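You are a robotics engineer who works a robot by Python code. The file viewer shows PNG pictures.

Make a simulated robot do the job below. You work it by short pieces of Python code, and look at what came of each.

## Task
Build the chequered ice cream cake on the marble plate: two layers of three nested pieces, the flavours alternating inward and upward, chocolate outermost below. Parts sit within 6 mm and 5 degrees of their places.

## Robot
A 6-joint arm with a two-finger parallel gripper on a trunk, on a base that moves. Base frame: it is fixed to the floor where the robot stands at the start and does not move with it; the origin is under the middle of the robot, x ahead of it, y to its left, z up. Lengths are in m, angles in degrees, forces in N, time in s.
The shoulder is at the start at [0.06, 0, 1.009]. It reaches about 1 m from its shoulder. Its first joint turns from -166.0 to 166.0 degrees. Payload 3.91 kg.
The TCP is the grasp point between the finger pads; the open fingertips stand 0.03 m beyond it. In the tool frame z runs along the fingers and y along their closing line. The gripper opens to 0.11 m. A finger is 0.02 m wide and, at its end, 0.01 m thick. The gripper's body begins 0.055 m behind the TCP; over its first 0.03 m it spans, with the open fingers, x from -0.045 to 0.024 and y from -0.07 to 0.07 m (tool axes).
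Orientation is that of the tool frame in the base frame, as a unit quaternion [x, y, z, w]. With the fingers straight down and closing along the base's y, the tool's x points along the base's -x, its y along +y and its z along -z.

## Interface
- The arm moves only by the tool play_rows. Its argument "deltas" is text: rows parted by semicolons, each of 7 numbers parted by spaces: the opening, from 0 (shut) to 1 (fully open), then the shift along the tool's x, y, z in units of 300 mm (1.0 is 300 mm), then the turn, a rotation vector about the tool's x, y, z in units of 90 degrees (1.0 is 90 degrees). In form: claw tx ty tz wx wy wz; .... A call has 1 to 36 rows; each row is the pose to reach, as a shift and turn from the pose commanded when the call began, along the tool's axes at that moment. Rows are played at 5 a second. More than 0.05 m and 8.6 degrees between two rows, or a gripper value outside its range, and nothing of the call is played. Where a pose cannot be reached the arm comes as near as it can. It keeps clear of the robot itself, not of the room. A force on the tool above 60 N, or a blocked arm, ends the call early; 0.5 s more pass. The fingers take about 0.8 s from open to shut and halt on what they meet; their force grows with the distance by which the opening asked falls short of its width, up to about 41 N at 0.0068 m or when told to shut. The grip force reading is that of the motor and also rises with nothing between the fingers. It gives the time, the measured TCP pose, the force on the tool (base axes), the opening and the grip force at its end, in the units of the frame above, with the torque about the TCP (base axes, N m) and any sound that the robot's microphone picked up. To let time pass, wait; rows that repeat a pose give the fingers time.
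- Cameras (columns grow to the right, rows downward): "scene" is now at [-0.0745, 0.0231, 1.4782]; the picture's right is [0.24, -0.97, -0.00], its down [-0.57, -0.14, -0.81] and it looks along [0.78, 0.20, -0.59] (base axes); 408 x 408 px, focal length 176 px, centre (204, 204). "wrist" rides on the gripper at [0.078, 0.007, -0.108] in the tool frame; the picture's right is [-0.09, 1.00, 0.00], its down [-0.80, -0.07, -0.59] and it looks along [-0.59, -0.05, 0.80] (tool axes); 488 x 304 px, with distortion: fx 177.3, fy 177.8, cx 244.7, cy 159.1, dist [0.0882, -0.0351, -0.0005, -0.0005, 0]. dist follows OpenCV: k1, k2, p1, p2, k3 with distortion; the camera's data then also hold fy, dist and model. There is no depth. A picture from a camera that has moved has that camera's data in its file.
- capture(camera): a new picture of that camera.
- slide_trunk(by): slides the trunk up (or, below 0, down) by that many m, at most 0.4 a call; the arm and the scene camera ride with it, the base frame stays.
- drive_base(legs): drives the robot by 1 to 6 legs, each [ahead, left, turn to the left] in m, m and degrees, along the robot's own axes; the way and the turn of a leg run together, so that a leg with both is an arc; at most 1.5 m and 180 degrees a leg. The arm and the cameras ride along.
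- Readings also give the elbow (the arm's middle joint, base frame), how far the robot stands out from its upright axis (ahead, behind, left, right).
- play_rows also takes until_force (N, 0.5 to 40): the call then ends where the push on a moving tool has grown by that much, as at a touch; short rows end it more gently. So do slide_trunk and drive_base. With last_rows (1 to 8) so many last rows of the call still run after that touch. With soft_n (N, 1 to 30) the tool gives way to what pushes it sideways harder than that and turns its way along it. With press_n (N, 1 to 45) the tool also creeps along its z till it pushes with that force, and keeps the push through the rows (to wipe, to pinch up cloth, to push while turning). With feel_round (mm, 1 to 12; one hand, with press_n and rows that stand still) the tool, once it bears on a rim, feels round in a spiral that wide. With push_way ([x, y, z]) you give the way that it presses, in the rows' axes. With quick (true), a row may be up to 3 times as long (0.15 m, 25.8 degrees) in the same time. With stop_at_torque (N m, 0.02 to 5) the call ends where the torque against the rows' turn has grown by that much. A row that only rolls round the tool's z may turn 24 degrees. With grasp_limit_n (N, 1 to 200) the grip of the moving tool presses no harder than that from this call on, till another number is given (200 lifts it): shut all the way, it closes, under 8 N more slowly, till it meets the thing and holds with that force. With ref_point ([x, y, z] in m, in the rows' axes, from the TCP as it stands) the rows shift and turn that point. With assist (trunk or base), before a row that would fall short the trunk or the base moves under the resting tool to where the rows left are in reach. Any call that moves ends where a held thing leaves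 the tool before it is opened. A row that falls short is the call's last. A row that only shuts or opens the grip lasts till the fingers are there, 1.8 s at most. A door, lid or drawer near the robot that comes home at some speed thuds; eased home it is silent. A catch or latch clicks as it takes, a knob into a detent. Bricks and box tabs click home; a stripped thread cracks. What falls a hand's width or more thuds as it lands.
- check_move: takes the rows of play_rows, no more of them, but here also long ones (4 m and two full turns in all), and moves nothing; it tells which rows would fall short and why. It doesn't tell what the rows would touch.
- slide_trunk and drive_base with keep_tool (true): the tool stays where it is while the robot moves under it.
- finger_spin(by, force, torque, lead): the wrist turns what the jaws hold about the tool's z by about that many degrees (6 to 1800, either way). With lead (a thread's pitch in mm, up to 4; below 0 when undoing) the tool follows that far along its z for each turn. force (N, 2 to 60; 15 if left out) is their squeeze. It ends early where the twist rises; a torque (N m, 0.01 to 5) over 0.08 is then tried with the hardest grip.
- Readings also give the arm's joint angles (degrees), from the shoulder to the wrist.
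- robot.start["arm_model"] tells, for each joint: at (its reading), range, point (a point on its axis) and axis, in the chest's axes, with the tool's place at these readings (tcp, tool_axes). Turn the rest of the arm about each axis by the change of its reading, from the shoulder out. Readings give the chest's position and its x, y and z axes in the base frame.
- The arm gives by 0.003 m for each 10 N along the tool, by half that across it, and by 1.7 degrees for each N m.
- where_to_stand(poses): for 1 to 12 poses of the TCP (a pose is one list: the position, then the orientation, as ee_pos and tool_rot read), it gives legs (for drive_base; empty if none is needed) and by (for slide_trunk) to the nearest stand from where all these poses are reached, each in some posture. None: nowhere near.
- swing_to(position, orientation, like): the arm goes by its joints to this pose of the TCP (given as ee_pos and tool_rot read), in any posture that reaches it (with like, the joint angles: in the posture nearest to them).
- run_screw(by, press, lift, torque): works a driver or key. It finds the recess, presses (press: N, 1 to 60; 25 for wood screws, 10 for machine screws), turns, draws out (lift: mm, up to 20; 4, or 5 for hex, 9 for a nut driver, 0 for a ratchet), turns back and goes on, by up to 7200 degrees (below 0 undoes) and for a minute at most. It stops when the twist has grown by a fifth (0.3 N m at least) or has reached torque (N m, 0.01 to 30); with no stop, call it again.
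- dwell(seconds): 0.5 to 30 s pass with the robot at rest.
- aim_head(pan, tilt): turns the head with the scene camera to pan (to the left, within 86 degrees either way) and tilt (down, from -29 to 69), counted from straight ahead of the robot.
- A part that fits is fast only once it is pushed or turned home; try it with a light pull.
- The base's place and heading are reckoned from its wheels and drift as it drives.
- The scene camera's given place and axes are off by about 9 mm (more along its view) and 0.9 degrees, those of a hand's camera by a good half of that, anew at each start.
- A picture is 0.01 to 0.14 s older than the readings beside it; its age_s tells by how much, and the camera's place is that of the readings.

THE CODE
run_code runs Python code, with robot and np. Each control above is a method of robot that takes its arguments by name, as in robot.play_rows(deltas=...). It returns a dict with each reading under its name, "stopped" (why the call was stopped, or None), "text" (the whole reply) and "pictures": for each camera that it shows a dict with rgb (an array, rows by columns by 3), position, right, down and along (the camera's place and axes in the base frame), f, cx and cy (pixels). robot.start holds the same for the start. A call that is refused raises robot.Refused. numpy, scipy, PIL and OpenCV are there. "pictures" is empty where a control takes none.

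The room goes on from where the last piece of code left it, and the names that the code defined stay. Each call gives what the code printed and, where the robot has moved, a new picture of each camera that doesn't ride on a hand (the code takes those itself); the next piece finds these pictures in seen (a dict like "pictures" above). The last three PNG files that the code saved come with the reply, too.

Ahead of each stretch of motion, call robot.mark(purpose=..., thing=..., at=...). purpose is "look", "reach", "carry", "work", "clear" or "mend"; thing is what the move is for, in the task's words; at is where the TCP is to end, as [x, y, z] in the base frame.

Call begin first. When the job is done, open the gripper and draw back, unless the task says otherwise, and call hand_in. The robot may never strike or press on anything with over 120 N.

Request:
begin()

```text
The code runs in /workdir/runs/start0.
clock: 0.0
ee_pos: [0.4019, -0.1771, 1.0466]
tool_rot: [0.001, 1.0, 0.0, 0.0]
force: [-0.3, 0.0, 0.6]
wrist_torque: [-0.01, 0.02, -0.02]
finger_gap: 0.1099
grip_force: 0.1
joint angles: [17.6, 15.3, 0.0, 97.4, 0.0, 67.3, -17.6]
elbow: [0.1227, -0.0173, 1.438]
trunk travel left (down, up): [-0.424, 0.116]
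robot x, y, heading: [0.0011, 0.0007, 0.1]
stands out: [0.471, 0.28, 0.28, 0.28]
chest position: [0.0009, -0.0004, 1.0081]
chest axes: [[1.0, 0.0, -0.0005], [0.0, 1.0, 0.0004], [0.0005, -0.0004, 1.0]]
head pan, tilt: [14.0, 36.3]
at 0 s; pictures: scene
```

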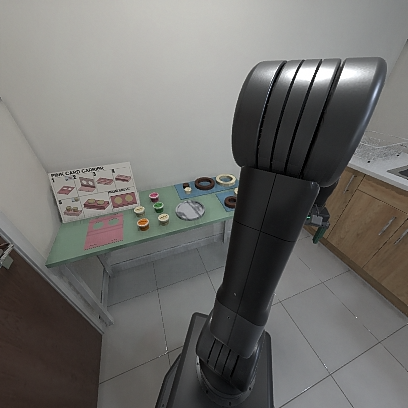

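```python
from PIL import Image
import cv2, json
s=robot.start
for k,v in s.items():
    if k not in('pictures','text'): print(k,v)
p=s['pictures']['scene']
print({k:v for k,v in p.items() if k!='rgb'})
def save(im,name,box=None,sc=3):
    im=Image.fromarray(im)
    if box: im=im.crop(box)
    im=im.resize((int(im.width*sc),int(im.height*sc)),Image.BICUBIC); im.save(name)
save(p['rgb'],'a.png',(30,140,270,280),5)
w=robot.capture(camera='wrist')
print(w['text'])
pw=w['pictures']['wrist']
print({k:v for k,v in pw.items() if k!='rgb'})
save(pw['rgb'],'b.png',None,2.5)
```

```text
stopped None
clock 0.0
ee_pos [0.4019, -0.1771, 1.0466]
tool_rot [0.001, 1.0, 0.0, 0.0]
force [-0.3, 0.0, 0.6]
wrist_torque [-0.01, 0.02, -0.02]
finger_gap 0.1099
grip_force 0.1
joint angles [17.6, 15.3, 0.0, 97.4, 0.0, 67.3, -17.6]
elbow [0.1227, -0.0173, 1.438]
trunk travel left (down, up) [-0.424, 0.116]
robot x, y, heading [0.0011, 0.0007, 0.1]
stands out [0.471, 0.28, 0.28, 0.28]
chest position [0.0009, -0.0004, 1.0081]
chest axes [[1.0, 0.0, -0.0005], [0.0, 1.0, 0.0004], [0.0005, -0.0004, 1.0]]
head pan, tilt [14.0, 36.3]
arm_model {'at': [17.57, 15.34, 0.0, 97.36, 0.0, 67.3, -17.56], 'range': [[-164.0, 164.0], [-84.0, 118.0], [0.0, 0.0], [2.0, 152.0], [-164.0, 164.0], [-115.0, 115.0], [-172.0, 172.0]], 'point': [[0.0596, 0.0003, -0.1799], [0.0595, 0.0004, 0.0001], [0.092, -0.0099, 0.1246], [0.1218, -0.0192, 0.4281], [0.2048, -0.0455, 0.3376], [0.4005, -0.1758, 0.2432], [0.4005, -0.1758, 0.1732]], 'axis': [[0.0005, -0.0004, -1.0], [0.3018, 0.9534, -0.0002], [0.0, 0.0, 0.0], [0.3018, 0.9534, -0.0002], [0.8797, -0.2786, -0.3854], [0.3018, 0.9534, -0.0003], [0.0004, -0.0005, -1.0]], 'slides': [False, False, False, False, False, False, False], 'tcp': [0.4005, -0.1759, 0.0382], 'tool_axes': [[-1.0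, 0.0, -0.0004], [0.0, 1.0, -0.0005], [0.0004, -0.0005, -1.0]]}
{'position': array([-0.0745,  0.0231,  1.4782]), 'right': array([ 2.422e-01, -9.702e-01, -5.000e-04]), 'down': array([-0.5743, -0.143 , -0.806 ]), 'along': array([ 0.782 ,  0.1955, -0.5919]), 'f': 176.0, 'cx': 204.0, 'cy': 204.0, 'age_s': 0.043}
taken
{'position': array([ 0.3234, -0.1691,  1.1547]), 'right': array([8.680e-02, 9.962e-01, 4.000e-04]), 'down': array([ 0.8012, -0.0701,  0.5944]), 'along': array([ 0.5922, -0.0513, -0.8042]), 'f': 177.3, 'cx': 244.7, 'cy': 159.1, 'fy': 177.8, 'dist': array([ 0.0882, -0.0351, -0.0005, -0.0005,  0.    ]), 'model': 'radial', 'age_s': 0.026}
at 0 s; pictures: a.png, b.png
```

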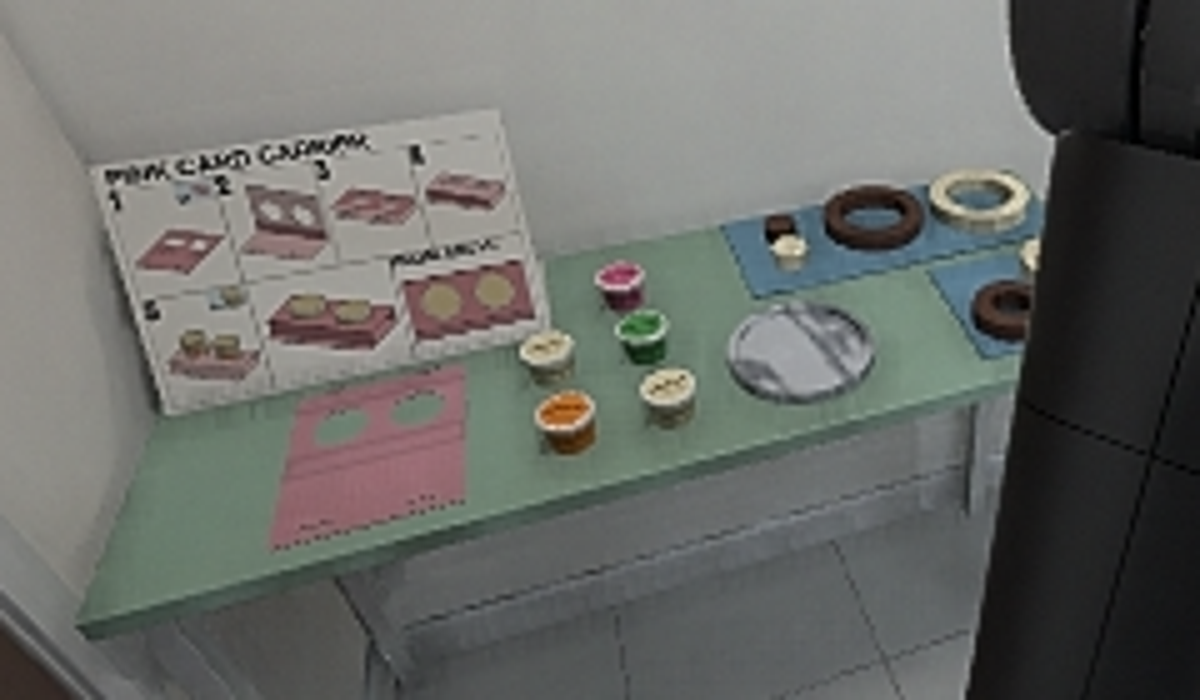

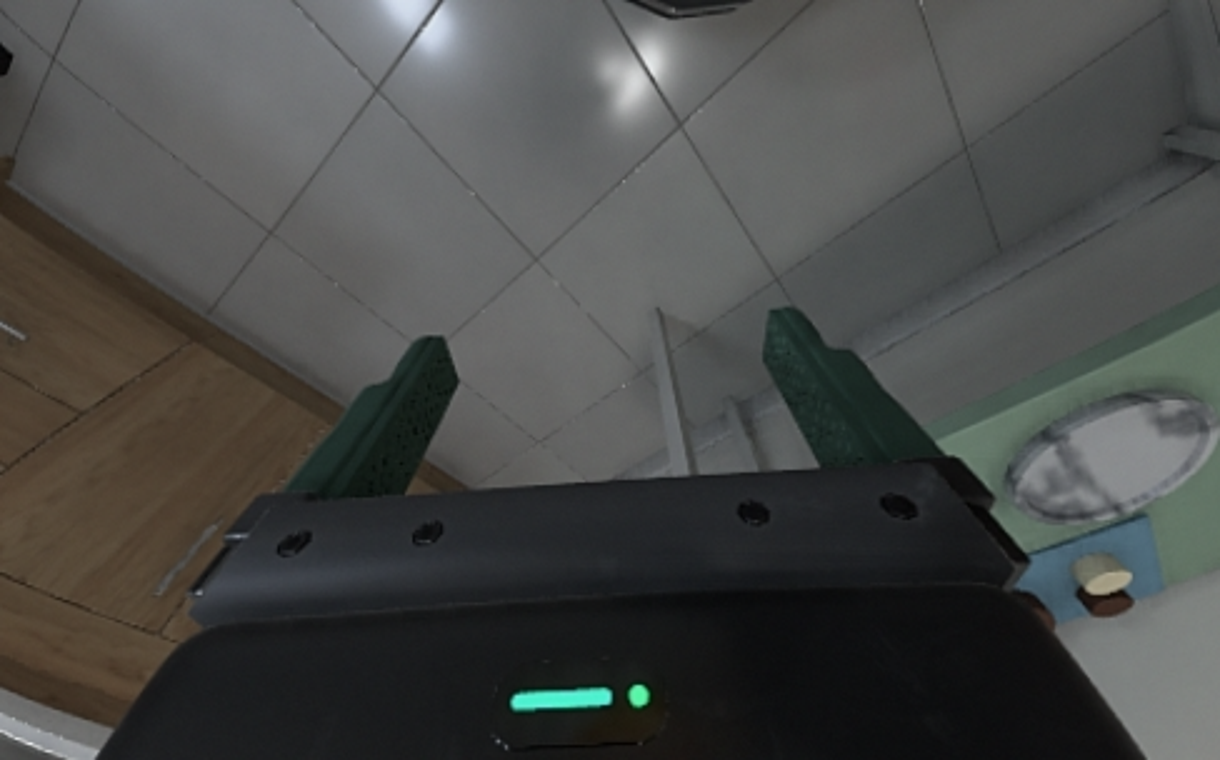

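```python
from scipy.spatial.transform import Rotation as R
def ray(p,u,v):
    fy=p.get('fy',p['f'])
    if p.get('dist') is not None:
        K=np.array([[p['f'],0,p['cx']],[0,fy,p['cy']],[0,0,1]])
        x,y=cv2.undistortPointsIter(np.array([[[u,v]]],float),K,np.array(p['dist']),None,None,(3,100,1e-9))[0,0]
    else: x,y=(u-p['cx'])/p['f'],(v-p['cy'])/fy
    d=x*np.array(p['right'])+y*np.array(p['down'])+np.array(p['along'])
    return np.array(p['position']),d/np.linalg.norm(d)
def onz(p,u,v,z):
    o,d=ray(p,u,v); return o+d*(z-o[2])/d[2]
def proj(p,P):
    P=np.atleast_2d(P)-np.array(p['position'])
    X,Y,Z=P@np.array(p['right']),P@np.array(p['down']),P@np.array(p['along'])
    x,y=X/Z,Y/Z
    if p.get('dist') is not None:
        k1,k2,p1,p2,k3=p['dist']; r2=x*x+y*y; g=1+k1*r2+k2*r2*r2
        x,y=x*g+2*p1*x*y+p2*(r2+2*x*x), y*g+p1*(r2+2*y*y)+2*p2*x*y
    return np.c_[x*p['f']+p['cx'],y*p.get('fy',p['f'])+p['cy']]
def tri(rs):
    A=np.zeros((3,3));b=np.zeros(3)
    for o,d in rs:
        M=np.eye(3)-np.outer(d,d);A+=M;b+=M@o
    P=np.linalg.solve(A,b)
    return P,[np.linalg.norm(np.cross(P-o,d)) for o,d in rs]
p0=p;pw0=pw
S=lambda x,y:(30+x/5,140+y/5)
print(tri([ray(p,*S(801,350)),ray(pw,1113/2.5,457/2.5)]))
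print(tri([ray(p,*S(789,246)),ray(pw,1107/2.5,580/2.5)]))
for z in (0.72,0.76):
  print(z)
  for n,(x,y) in dict(fl=(80,627),fr=(1015,375),bl=(165,415),br=(1030,172),plate=(801,350),choc=(873,212),van=(980,196),cm=(1008,305),vm=(1040,255),c=(779,226),v=(789,250),leg=(975,410)).items():
    print(n,onz(p,*S(x,y),z).round(3))
print(onz(p,*S(972,515),0))
save(p['rgb'],'a.png',None,3)
```

```text
(array([0.69540119, 0.30073241, 0.82395418]), [np.float64(0.009909658414741061), np.float64(0.009909658414741312)])
(array([0.8899616 , 0.38047603, 0.84079425]), [np.float64(0.009992767867945096), np.float64(0.0099927678679453)])
0.72
fl [0.242 0.906 0.72 ]
fr [0.853 0.055 0.72 ]
bl [0.513 1.093 0.72 ]
br [1.458 0.095 0.72 ]
plate [0.836 0.35  0.72 ]
choc [1.238 0.346 0.72 ]
van [1.341 0.173 0.72 ]
cm [1.014 0.083 0.72 ]
vm [1.166 0.05  0.72 ]
c [1.152 0.489 0.72 ]
v [1.083 0.449 0.72 ]
leg [0.771 0.096 0.72 ]
0.76
fl [0.225 0.86  0.76 ]
fr [0.804 0.053 0.76 ]
bl [0.482 1.036 0.76 ]
br [1.377 0.091 0.76 ]
plate [0.788 0.332 0.76 ]
choc [1.169 0.329 0.76 ]
van [1.266 0.165 0.76 ]
cm [0.956 0.08  0.76 ]
vm [1.101 0.048 0.76 ]
c [1.088 0.465 0.76 ]
v [1.022 0.426 0.76 ]
leg [0.727 0.092 0.76 ]
[1.23537159 0.12162138 0.        ]
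at 0 s; pictures: a.png
```

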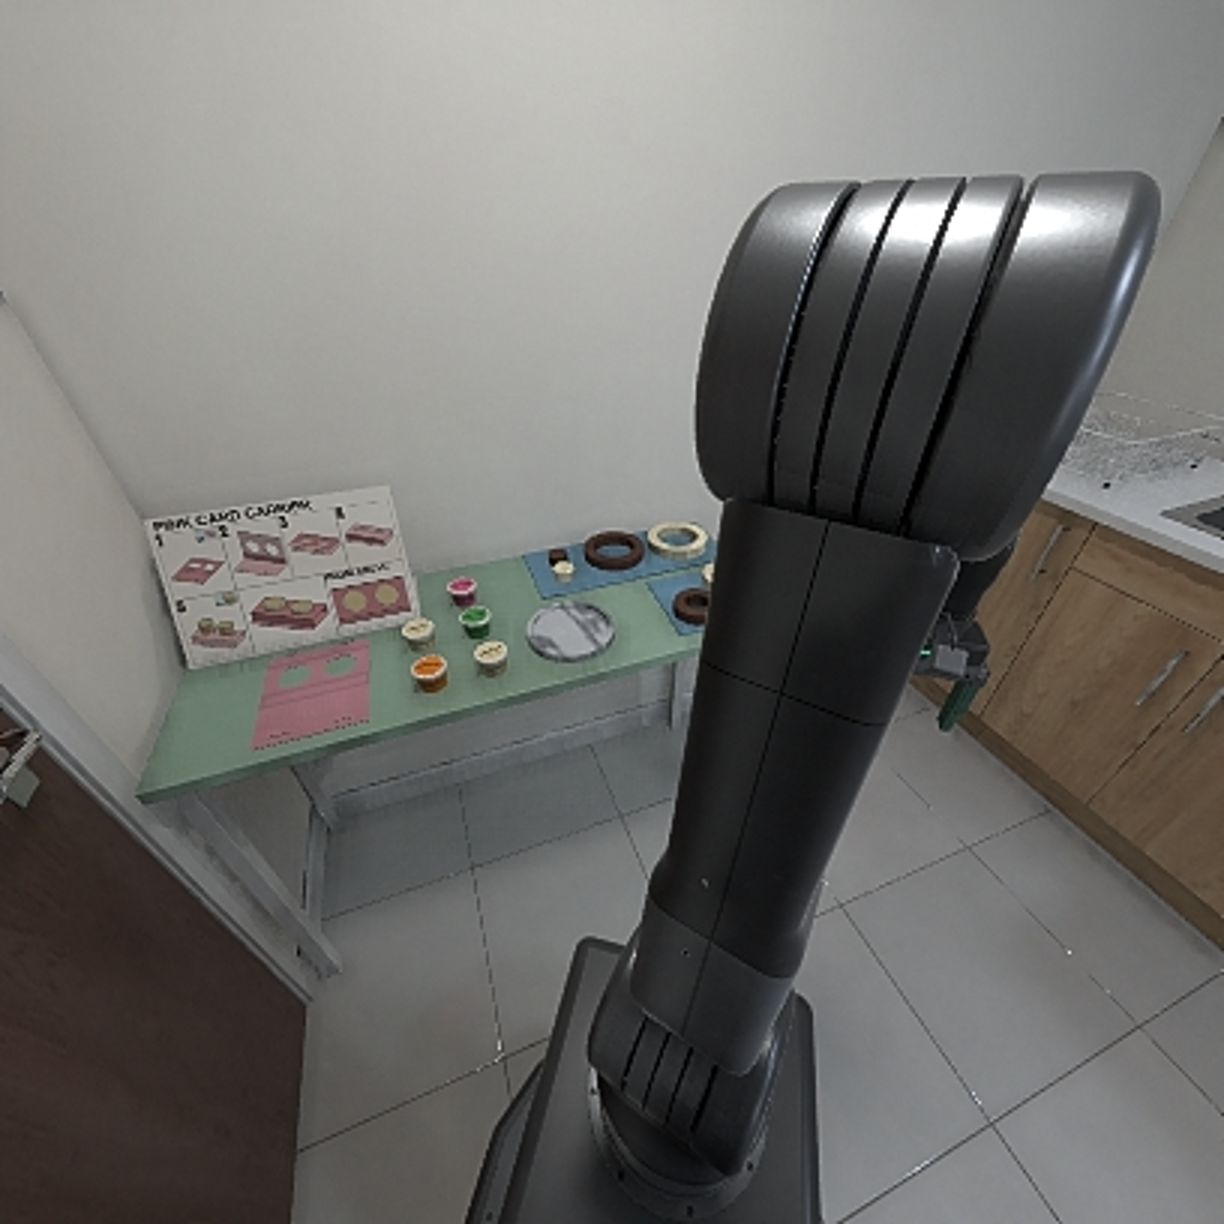

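```python
a=np.radians(35.7);n=np.array([np.cos(a),np.sin(a),0]);l=np.array([-np.sin(a),np.cos(a),0])
def nl(P): return (round(P@n,3),round(P@l,3))
for nm,(x,y) in dict(fleg=(658,308),bleg=(730,400),cab1=(10,175),cab2=(340,410),cab3=(470,488),leftleg=(1165,140)).items():
    P=onz(pw,x/2.5,y/2.5,0);print(nm,P.round(3),nl(P))
for nm,(x,y) in dict(fl=(325,975),bl=(330,830),br=(675,728),cab=(920,700),cab2=(1220,960)).items():
    P=onz(p,x/3,y/3,0);print(nm,P.round(3),nl(P))
for z in (0.8,0.82,0.84):
  print(z)
  for nm,(x,y) in dict(fl=(80,627),fr=(1015,375),bl=(165,415),br=(1030,172),plate=(801,350),choc=(873,222),van=(980,206),cm=(1008,315),vm=(1050,260),c=(779,236),v=(789,260)).items():
    print(nm,nl(onz(p,*S(x,y),z)),end=' ')
  print('\nwrist edge',nl(onz(pw,935/2.5,440/2.5,z)),nl(onz(pw,1219/2.5,285/2.5,z)))
```

```text
fleg [ 0.874 -0.086  0.   ] (np.float64(0.659), np.float64(-0.58))
bleg [1.216 0.137 0.   ] (np.float64(1.068), np.float64(-0.598))
cab1 [ 0.423 -1.562  0.   ] (np.float64(-0.568), np.float64(-1.516))
cab2 [ 1.147 -1.117  0.   ] (np.float64(0.279), np.float64(-1.576))
cab3 [ 1.547 -0.81   0.   ] (np.float64(0.783), np.float64(-1.56))
leftleg [0.581 1.03  0.   ] (np.float64(1.073), np.float64(0.497))
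fl [0.255 0.829 0.   ] (np.float64(0.691), np.float64(0.524))
bl [0.59 1.07 0.  ] (np.float64(1.103), np.float64(0.525))
br [1.242 0.116 0.   ] (np.float64(1.076), np.float64(-0.63))
cab [ 1.609 -0.779  0.   ] (np.float64(0.852), np.float64(-1.572))
cab2 [ 0.823 -1.313  0.   ] (np.float64(-0.098), np.float64(-1.547))
0.8
fl (np.float64(0.644), np.float64(0.539)) fr (np.float64(0.643), np.float64(-0.399)) bl (np.float64(0.938), np.float64(0.533)) br (np.float64(1.104), np.float64(-0.686)) plate (np.float64(0.785), np.float64(-0.176)) choc (np.float64(1.046), np.float64(-0.377)) van (np.float64(1.03), np.float64(-0.553)) cm (np.float64(0.755), np.float64(-0.451)) vm (np.float64(0.851), np.float64(-0.572)) c (np.float64(1.059), np.float64(-0.231)) v (np.float64(0.99), np.float64(-0.224)) 
wrist edge (np.float64(0.622), np.float64(-0.279)) (np.float64(0.598), np.float64(-0.051))
0.82
fl (np.float64(0.624), np.float64(0.525)) fr (np.float64(0.623), np.float64(-0.386)) bl (np.float64(0.909), np.float64(0.519)) br (np.float64(1.07), np.float64(-0.664)) plate (np.float64(0.76), np.float64(-0.169)) choc (np.float64(1.014), np.float64(-0.364)) van (np.float64(0.998), np.float64(-0.535)) cm (np.float64(0.731), np.float64(-0.436)) vm (np.float64(0.824), np.float64(-0.554)) c (np.float64(1.027), np.float64(-0.222)) v (np.float64(0.959), np.float64(-0.216)) 
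wrist edge (np.float64(0.596), np.float64(-0.282)) (np.float64(0.573), np.float64(-0.066))
0.84
fl (np.float64(0.603), np.float64(0.511)) fr (np.float64(0.603), np.float64(-0.372)) bl (np.float64(0.88), np.float64(0.505)) br (np.float64(1.036), np.float64(-0.642)) plate (np.float64(0.735), np.float64(-0.162)) choc (np.float64(0.981), np.float64(-0.351)) van (np.float64(0.966), np.float64(-0.516)) cm (np.float64(0.707), np.float64(-0.421)) vm (np.float64(0.798), np.float64(-0.535)) c (np.float64(0.994), np.float64(-0.213)) v (np.float64(0.928), np.float64(-0.208)) 
wrist edge (np.float64(0.57), np.float64(-0.284)) (np.float64(0.549), np.float64(-0.082))
at 0 s; pictures: none, as the robot has not moved
```

```python
G=n*0.31+l*(-0.33)
th=a
V=np.array([[np.sin(th)/th,-(1-np.cos(th))/th],[(1-np.cos(th))/th,np.sin(th)/th]])
tw=np.linalg.solve(V,G[:2]);print(G,tw)
at=G+n*0.402+l*(-0.177)+[0,0,1.047]
robot.mark(purpose='reach',thing='table with the ice cream pieces and the marble plate',at=at.round(3).tolist())
r=robot.drive_base(legs=[[float(tw[0]),float(tw[1]),35.6]])
print(r['text'])
W=[];SC=[]
def cap(cam='wrist'):
    c=robot.capture(camera=cam);q=dict(c['pictures'][cam]);q['ee']=np.array(r['ee_pos']);q['rot']=np.array(r['tool_rot']);q['gap']=r['finger_gap']
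    (W if cam=='wrist' else SC).append(q);return q
q=cap();save(q['rgb'],'b.png',None,2.5)
q=cap('scene');save(q['rgb'],'a.png',None,3)
```

```text
[ 0.44431449 -0.08708979  0.        ] [ 0.4027138 -0.2226761]
clock: 2.8
ee_pos: [0.8732, 0.0061, 1.0476]
tool_rot: [-0.31, 0.951, 0.0, -0.001]
force: [0.2, -0.5, 0.9]
wrist_torque: [-0.02, -0.02, -0.01]
finger_gap: 0.1099
grip_force: 0.0
joint angles: [17.6, 15.3, 0.0, 97.4, 0.0, 67.4, -17.6]
elbow: [0.5598, -0.0293, 1.437]
trunk travel left (down, up): [-0.424, 0.116]
robot x, y, heading: [0.4473, -0.0884, 36.2]
stands out: [0.47, 0.28, 0.28, 0.28]
chest position: [0.4464, -0.0877, 1.0089]
chest axes: [[0.8071, 0.5904, -0.0001], [-0.5904, 0.8071, 0.0002], [0.0001, -0.0001, 1.0]]
head pan, tilt: [14.0, 36.3]
at 3 s; pictures: scene, b.png, a.png
```

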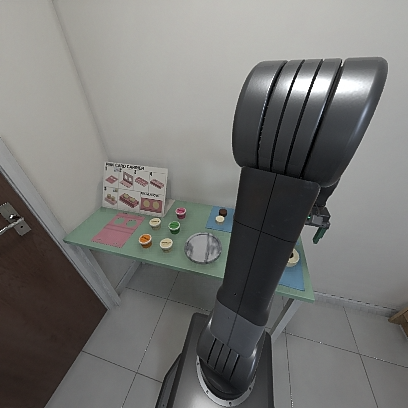

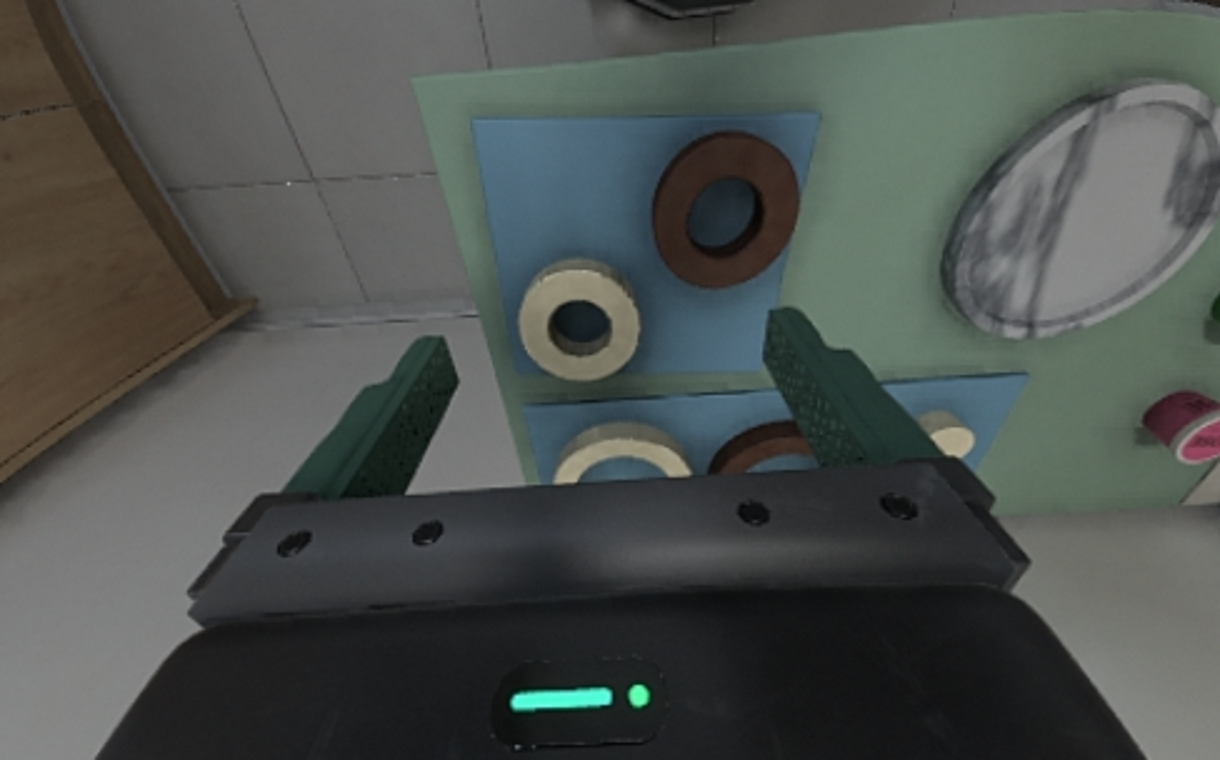

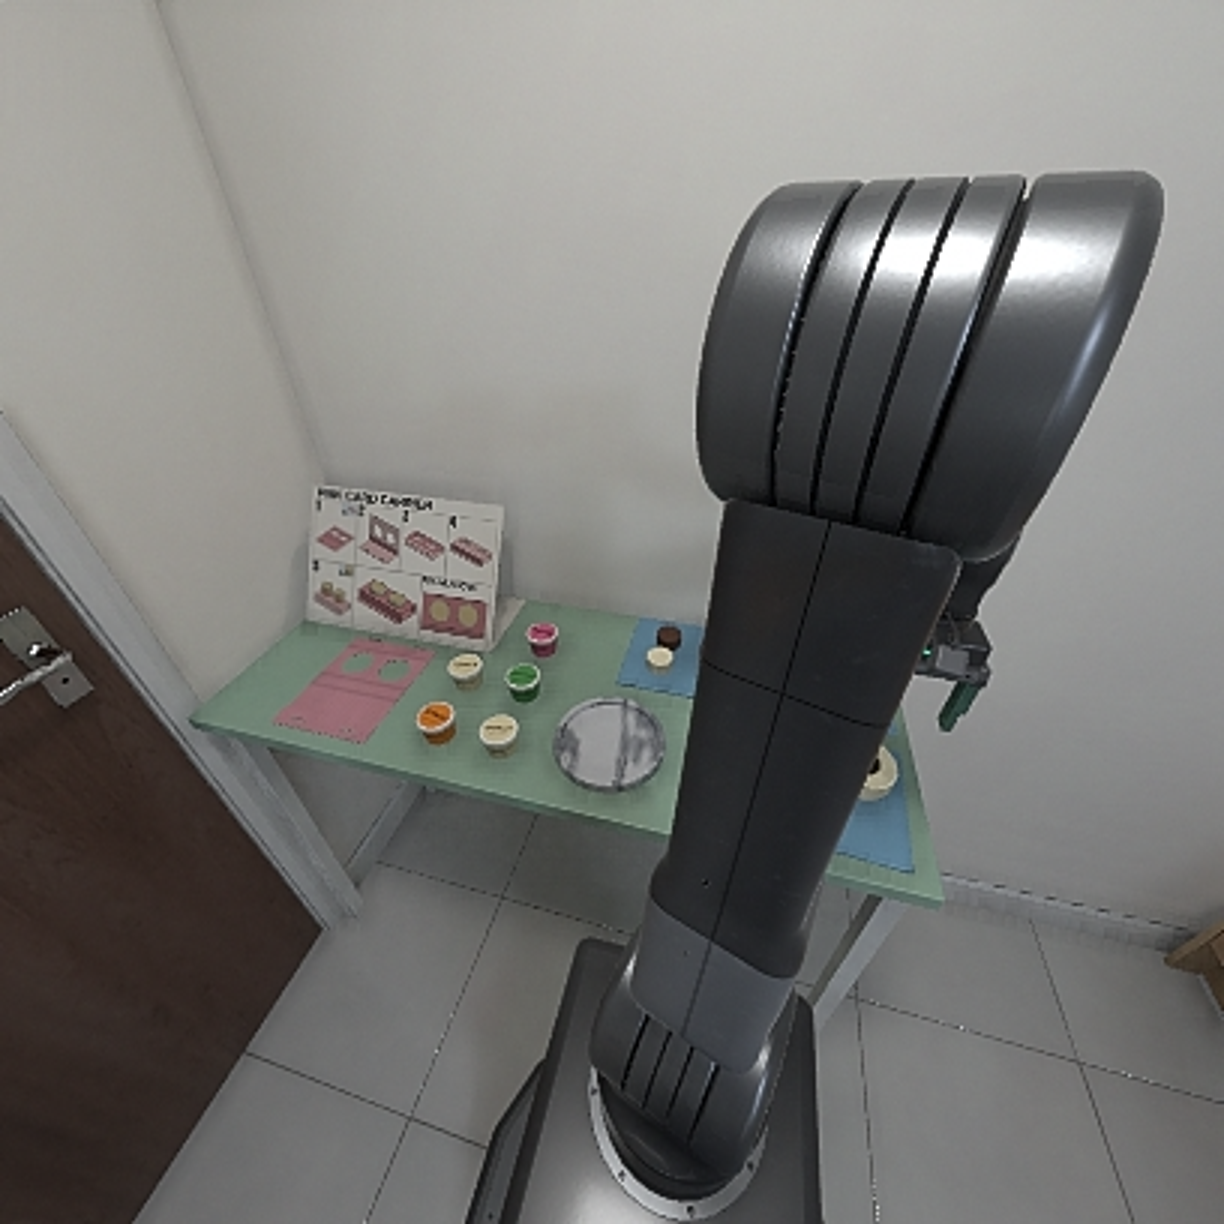

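```python
np.set_printoptions(precision=4,suppress=True)
O=np.array([0.4464,-0.0877,0]);RB=R.from_euler('z',36.2,degrees=True)
toL=lambda P:RB.inv().apply(np.array(P)-O)
toB=lambda P:RB.apply(np.array(P,float))+O
def loc(q):
    q=dict(q);q['position']=toL(q['position'])
    for k in('right','down','along'):q[k]=RB.inv().apply(np.array(q[k]))
    return q
def cap(cam='wrist',N=6):
    cs=[robot.capture(camera=cam)['pictures'][cam] for i in range(N)]
    q=loc(cs[-1]);q['rgb']=np.mean([c['rgb'].astype(float) for c in cs],0).round().astype(np.uint8)
    q['ee']=toL(r['ee_pos']);q['rot']=RB.inv()*R.from_quat(r['tool_rot']);q['gap']=r['finger_gap']
    (W if cam=='wrist' else SC).append(q);return q
W=[];SC=[]
w1=cap();s1=cap('scene')
for nm,a_,b_ in [('corner',(942,901),(412,78)),('matc',(913,869),(472,120)),('mat2',(616,683),(1028,375)),('vcore',(659,654),(950,441)),('pink',(543,631),(1205,437))]:
    print(nm,tri([ray(s1,a_[0]/3-.5,a_[1]/3-.5),ray(w1,b_[0]/2.5-.5,b_[1]/2.5-.5)]))
save(w1['rgb'],'a.png',(190,35,340,200),7)
save(w1['rgb'],'b.png',(338,20,488,200),6)
save(s1['rgb'],'c.png',(170,195,250,275),12)
```

```text
corner (array([ 0.3233, -0.289 ,  0.8171]), [np.float64(0.0007929265568928308), np.float64(0.0007929265568928023)])
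matc (array([ 0.3449, -0.2544,  0.8363]), [np.float64(0.0006645787135100784), np.float64(0.0006645787135100489)])
mat2 (array([0.5917, 0.185 , 0.8116]), [np.float64(0.0072299454535479975), np.float64(0.007229945453547889)])
vcore (array([0.6402, 0.1176, 0.8471]), [np.float64(0.012120897357877657), np.float64(0.012120897357877632)])
pink (array([0.658 , 0.3465, 0.8436]), [np.float64(0.011514104693104696), np.float64(0.01151410469310488)])
at 3 s; pictures: a.png, b.png, c.png
```

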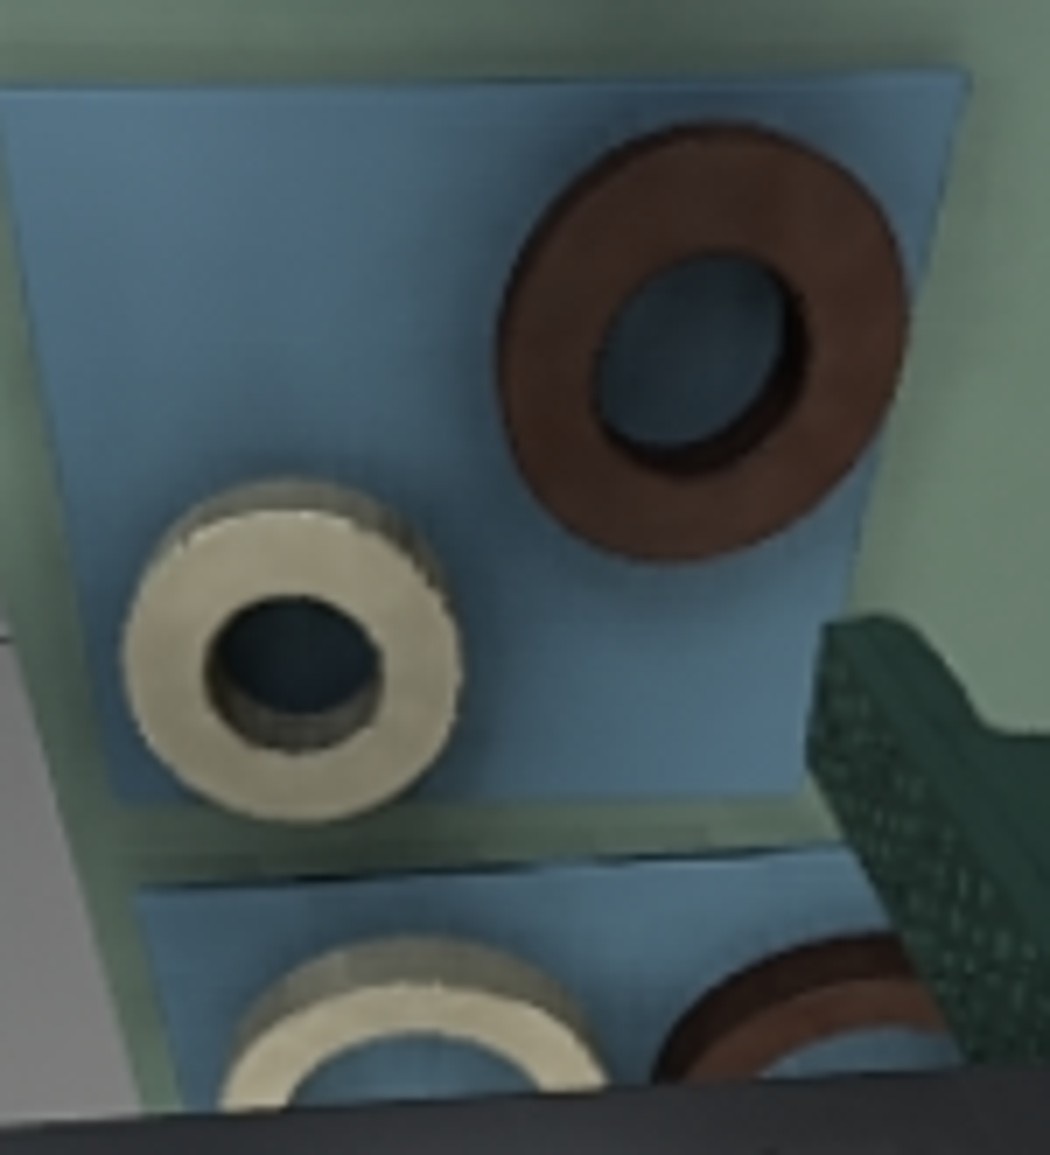

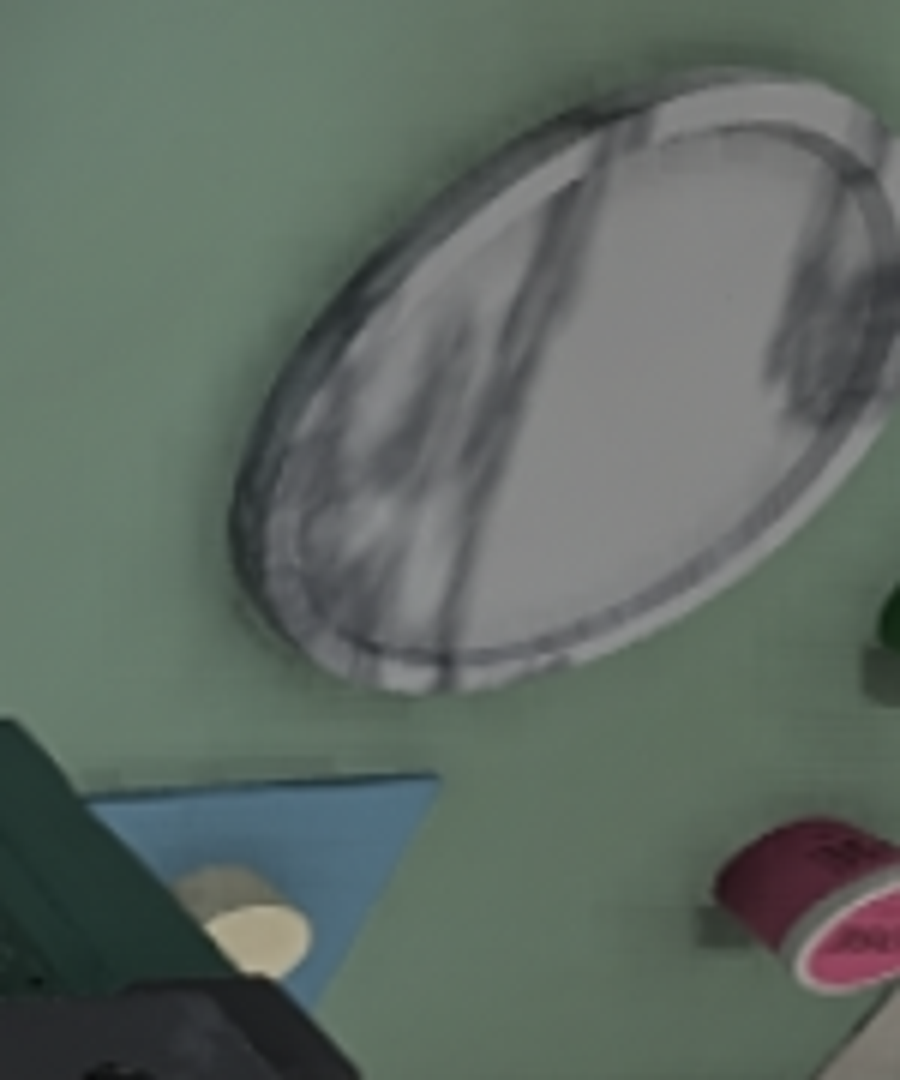

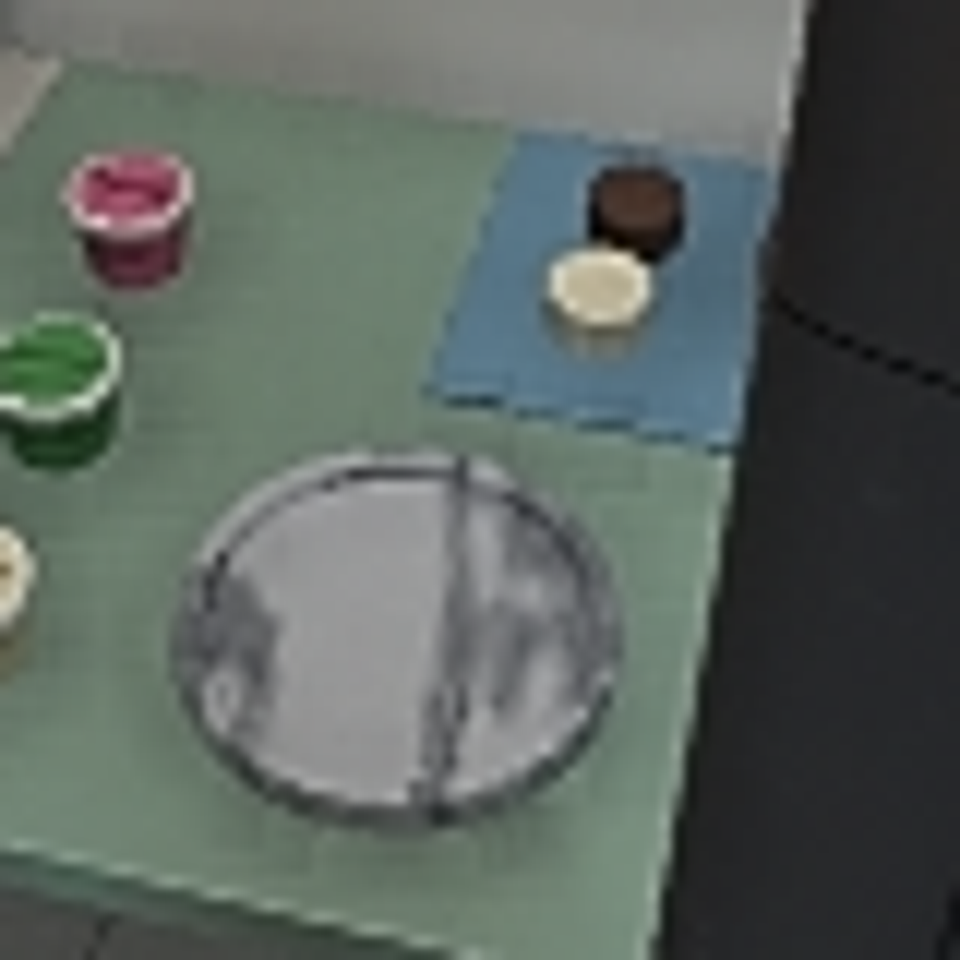

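```python
def top(q,z,x0,x1,y0,y1,res=0.0005,grid=0.05,gain=1.4):
    xs=np.arange(x1,x0,-res);ys=np.arange(y1,y0,-res)
    X,Y=np.meshgrid(xs,ys,indexing='ij')
    uv=proj(q,np.c_[X.ravel(),Y.ravel(),np.full(X.size,z)]).astype(np.float32).reshape(X.shape+(2,))
    im=cv2.remap(q['rgb'],uv[...,0],uv[...,1],cv2.INTER_CUBIC)
    im=np.clip(im*gain,0,255).astype(np.uint8)
    if grid:
        for x in np.arange(np.ceil(x0/grid)*grid,x1,grid):
            i=int(round((x1-x)/res));cv2.line(im,(0,i),(im.shape[1],i),(255,255,0),1);cv2.putText(im,'%.2f'%x,(2,i-2),0,0.45,(255,0,0),1)
        for y in np.arange(np.ceil(y0/grid)*grid,y1,grid):
            j=int(round((y1-y)/res));cv2.line(im,(j,0),(j,im.shape[0]),(255,255,0),1);cv2.putText(im,'%.2f'%y,(j+2,12),0,0.45,(255,0,0),1)
    return im
Image.fromarray(top(w1,0.835,0.3,0.8,-0.32,0.3)).save('a.png')
Image.fromarray(top(loc(p0),0.835,0.3,0.82,-0.32,0.3)).save('b.png')
Image.fromarray(top(s1,0.835,0.3,0.82,-0.32,0.3)).save('c.png')
print(w1['ee'],w1['rot'].as_matrix())
print(w1['rot'].inv().apply(w1['position']-w1['ee']),[w1['rot'].inv().apply(w1[k]) for k in('right','down','along')])
```

```text
[ 0.3998 -0.1764  1.0476] [[-1.      0.0016 -0.0019]
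 [ 0.0016  1.      0.0006]
 [ 0.0019  0.0006 -1.    ]]
[ 0.077   0.0078 -0.1076] [array([-0.0874,  0.9962,  0.0006]), array([-0.7996, -0.0698, -0.5965]), array([-0.5941, -0.0526,  0.8027])]
at 3 s; pictures: a.png, b.png, c.png
```

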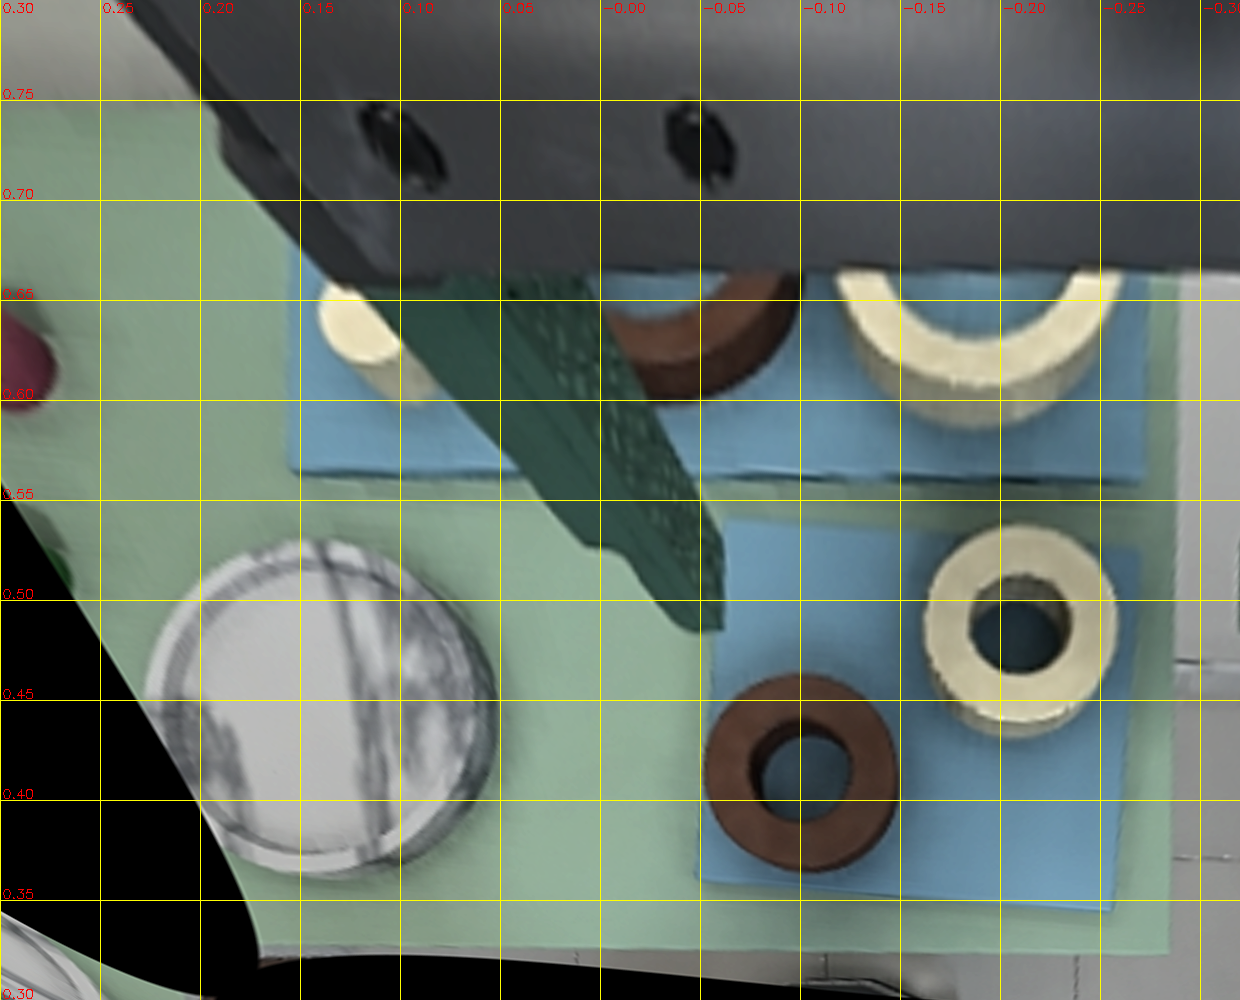

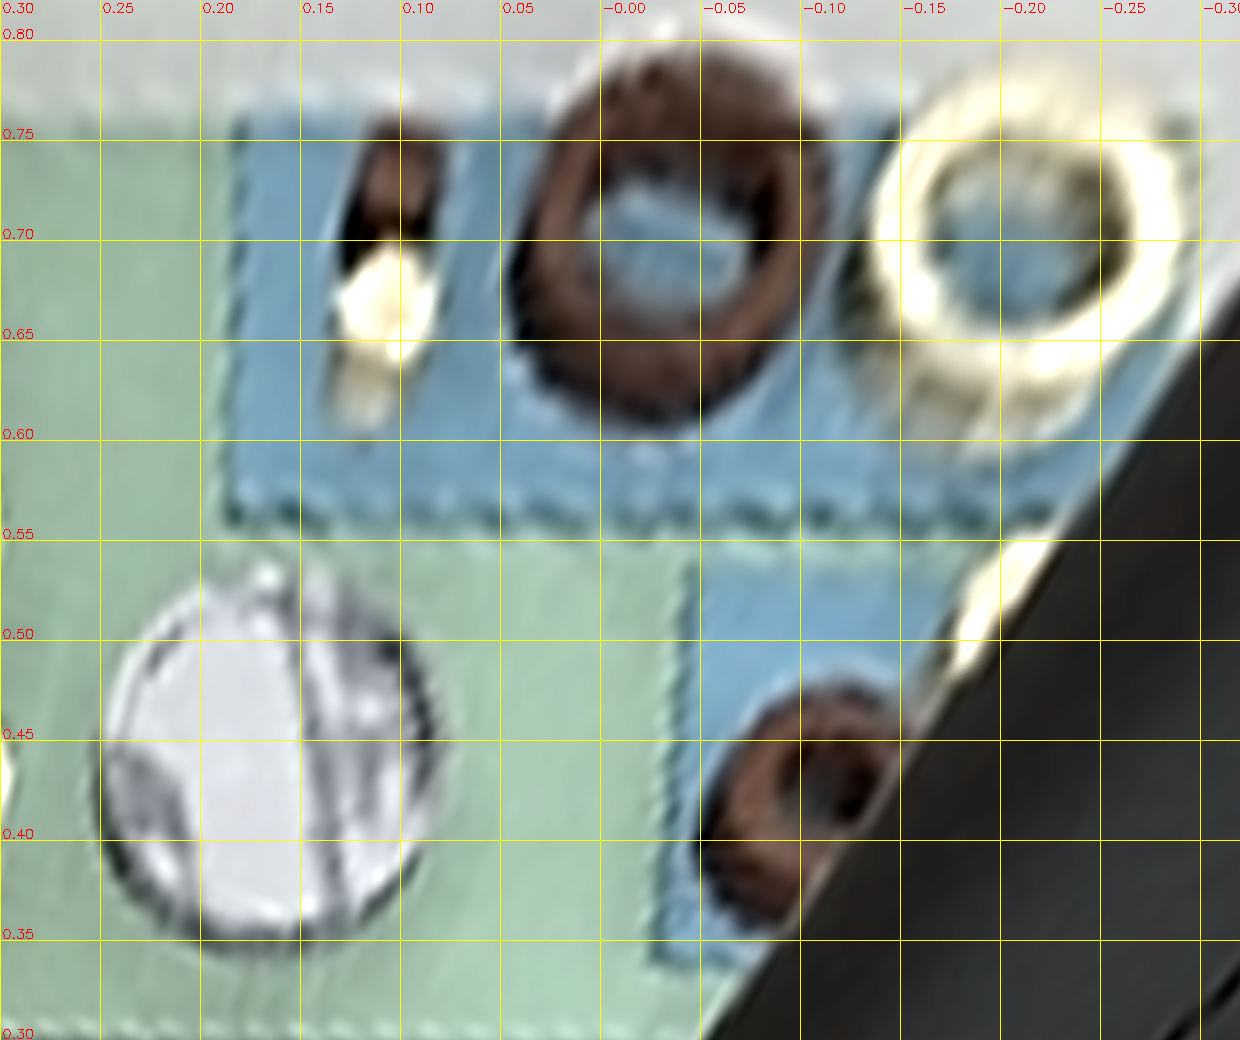

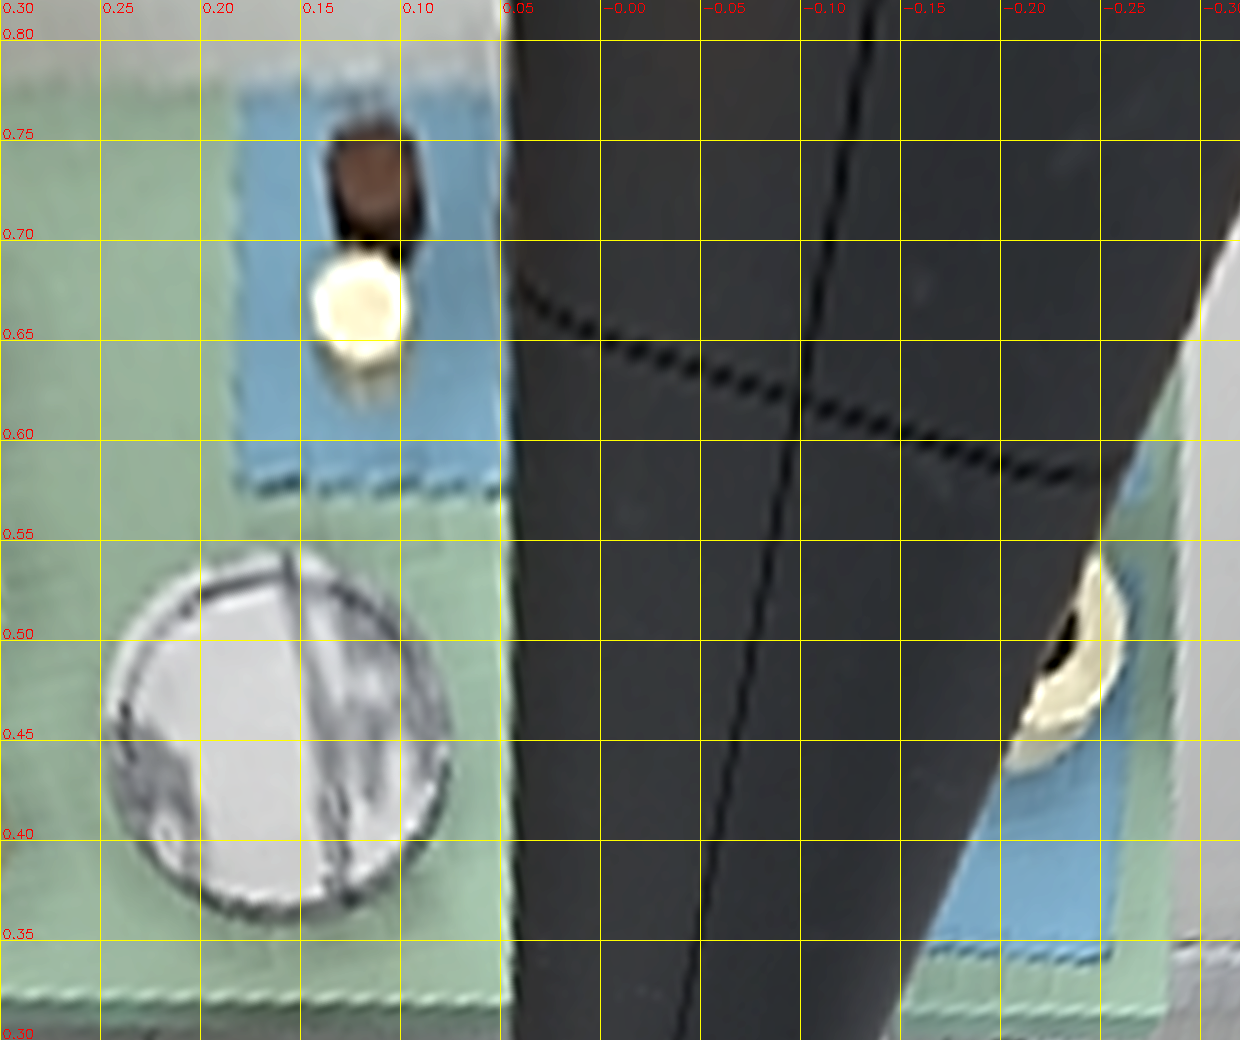

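```python
print(w1['position'],w1['right'],w1['down'],w1['along'])
print('wall',onz(s1,1000/3,915/3,0),onz(s1,1150/3,950/3,0),onz(w1,300/2.5,303/2.5,0))
from scipy.interpolate import CubicSpline,PchipInterpolator
R0=R.from_quat([0,1,0,0])
def Ryaw(y): return R.from_euler('z',y,degrees=True)*R0
cmd=dict(p=np.array([0.4008,-0.1765,1.047]),R=Ryaw(0),g=0.11)
def rows_from(poses):
    out=[]
    for P,Rr,g in poses:
        d=cmd['R'].inv().apply(np.array(P)-cmd['p'])/0.3
        w=np.degrees((cmd['R'].inv()*Rr).as_rotvec())/90
        out.append(' '.join('%.5f'%v for v in [np.clip(g/0.11,0,1),*d,*w]))
    return '; '.join(out)
def path(pts,Rend=None,g=None,step=0.04,rad=0.04,nmin=3,rspan=(0,1)):
    # polyline with rounded corners, eased at both ends
    P=[cmd['p']]+[np.array(x,float) for x in pts]
    C=[P[0]]
    for i in range(1,len(P)-1):
        a_,b_,c_=P[i-1],P[i],P[i+1]
        la,lc=np.linalg.norm(a_-b_),np.linalg.norm(c_-b_)
        A=b_+(a_-b_)/la*min(rad,la*0.5);B=b_+(c_-b_)/lc*min(rad,lc*0.5)
        for t in np.linspace(0,1,15):C.append((1-t)**2*A+2*t*(1-t)*b_+t*t*B)
    C.append(P[-1]);C=np.array(C)
    s=np.r_[0,np.cumsum(np.linalg.norm(np.diff(C,axis=0),axis=1))]
    Rend=cmd['R'] if Rend is None else Rend;g=cmd['g'] if g is None else g
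    rv=(cmd['R'].inv()*Rend).as_rotvec()
    N=max(nmin,int(np.ceil(s[-1]*1.35/step)),int(np.ceil(np.degrees(np.linalg.norm(rv))*1.35/8/(rspan[1]-rspan[0]))))
    out=[]
    for k in range(1,N+1):
        t=k/N;e=0.25
        u=(t*t/(2*e) if t<e else (1-e-(1-t)**2/(2*e)) if t>1-e else t-e/2)/(1-e)
        ur=np.clip((u-rspan[0])/(rspan[1]-rspan[0]),0,1)
        out.append((np.array([np.interp(u*s[-1],s,C[:,j]) for j in range(3)]),cmd['R']*R.from_rotvec(rv*ur),cmd['g']+(g-cmd['g'])*min(1,t*1.6)))
    return out
def play(poses,**kw):
    global r
    r=robot.play_rows(deltas=rows_from(poses),**kw)
    cmd.update(p=np.array(poses[-1][0]),R=poses[-1][1],g=poses[-1][2])
    ee=toL(r['ee_pos']);Rm=RB.inv()*R.from_quat(r['tool_rot'])
    print('t',r['clock'],'stopped',r['stopped'],'ee',ee,'err',ee-cmd['p'],'rot err',np.degrees((Rm*cmd['R'].inv()).as_rotvec()).round(2),'F',RB.inv().apply(r['force']).round(1),'T',RB.inv().apply(r['wrist_torque']).round(2),'gap',r['finger_gap'],r['grip_force'],[ (k,v) for k,v in r.items() if 'sound' in k or 'heard' in k])
    if r['stopped']: cmd['p']=ee;print(r['text'])
    return r
def mark(pu,th,P): robot.mark(purpose=pu,thing=th,at=toB(P).round(4).tolist())
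print(robot.check_move(deltas=rows_from(path([[0.66,0.04,0.97],[0.69,0.043,0.84],[0.74,0.115,0.85],[0.74,0.115,0.95]])))['text'])
```

```text
[ 0.323  -0.1685  1.1554] [ 0.0889  0.996  -0.0001] [ 0.8007 -0.0715  0.5949] [ 0.5924 -0.053  -0.8039]
wall [ 0.8095 -0.8173  0.    ] [ 0.8078 -1.1571  0.    ] [ 0.7817 -1.0595  0.    ]
every row is in reach
at 3 s; pictures: scene
```

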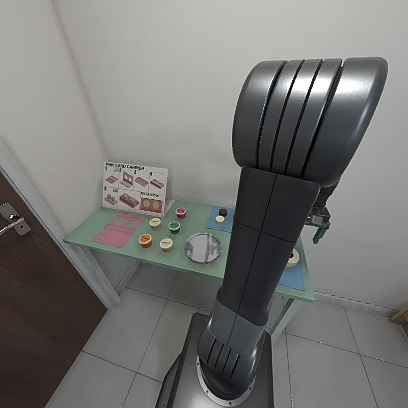

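```python
mark('reach','large chocolate ring',[0.665,0.04,0.96])
play(path([[0.62,0.02,1.01],[0.665,0.04,0.96]],g=0.05))
w2=cap();s2=cap('scene')
save(w2['rgb'],'a.png',None,2.5);save(s2['rgb'],'b.png',(130,130,330,320),5)
Image.fromarray(top(w2,0.835,0.3,0.85,-0.32,0.3)).save('c.png')
```

```text
t 6.4 stopped None ee [0.6648 0.0392 0.9621] err [-0.0002 -0.0008  0.0021] rot err [-0.07  0.14 -0.09] F [-0.7  0.4  0. ] T [ 0.02 -0.03  0.06] gap 0.0509 0.0 []
at 6 s; pictures: scene, a.png, b.png, c.png
```

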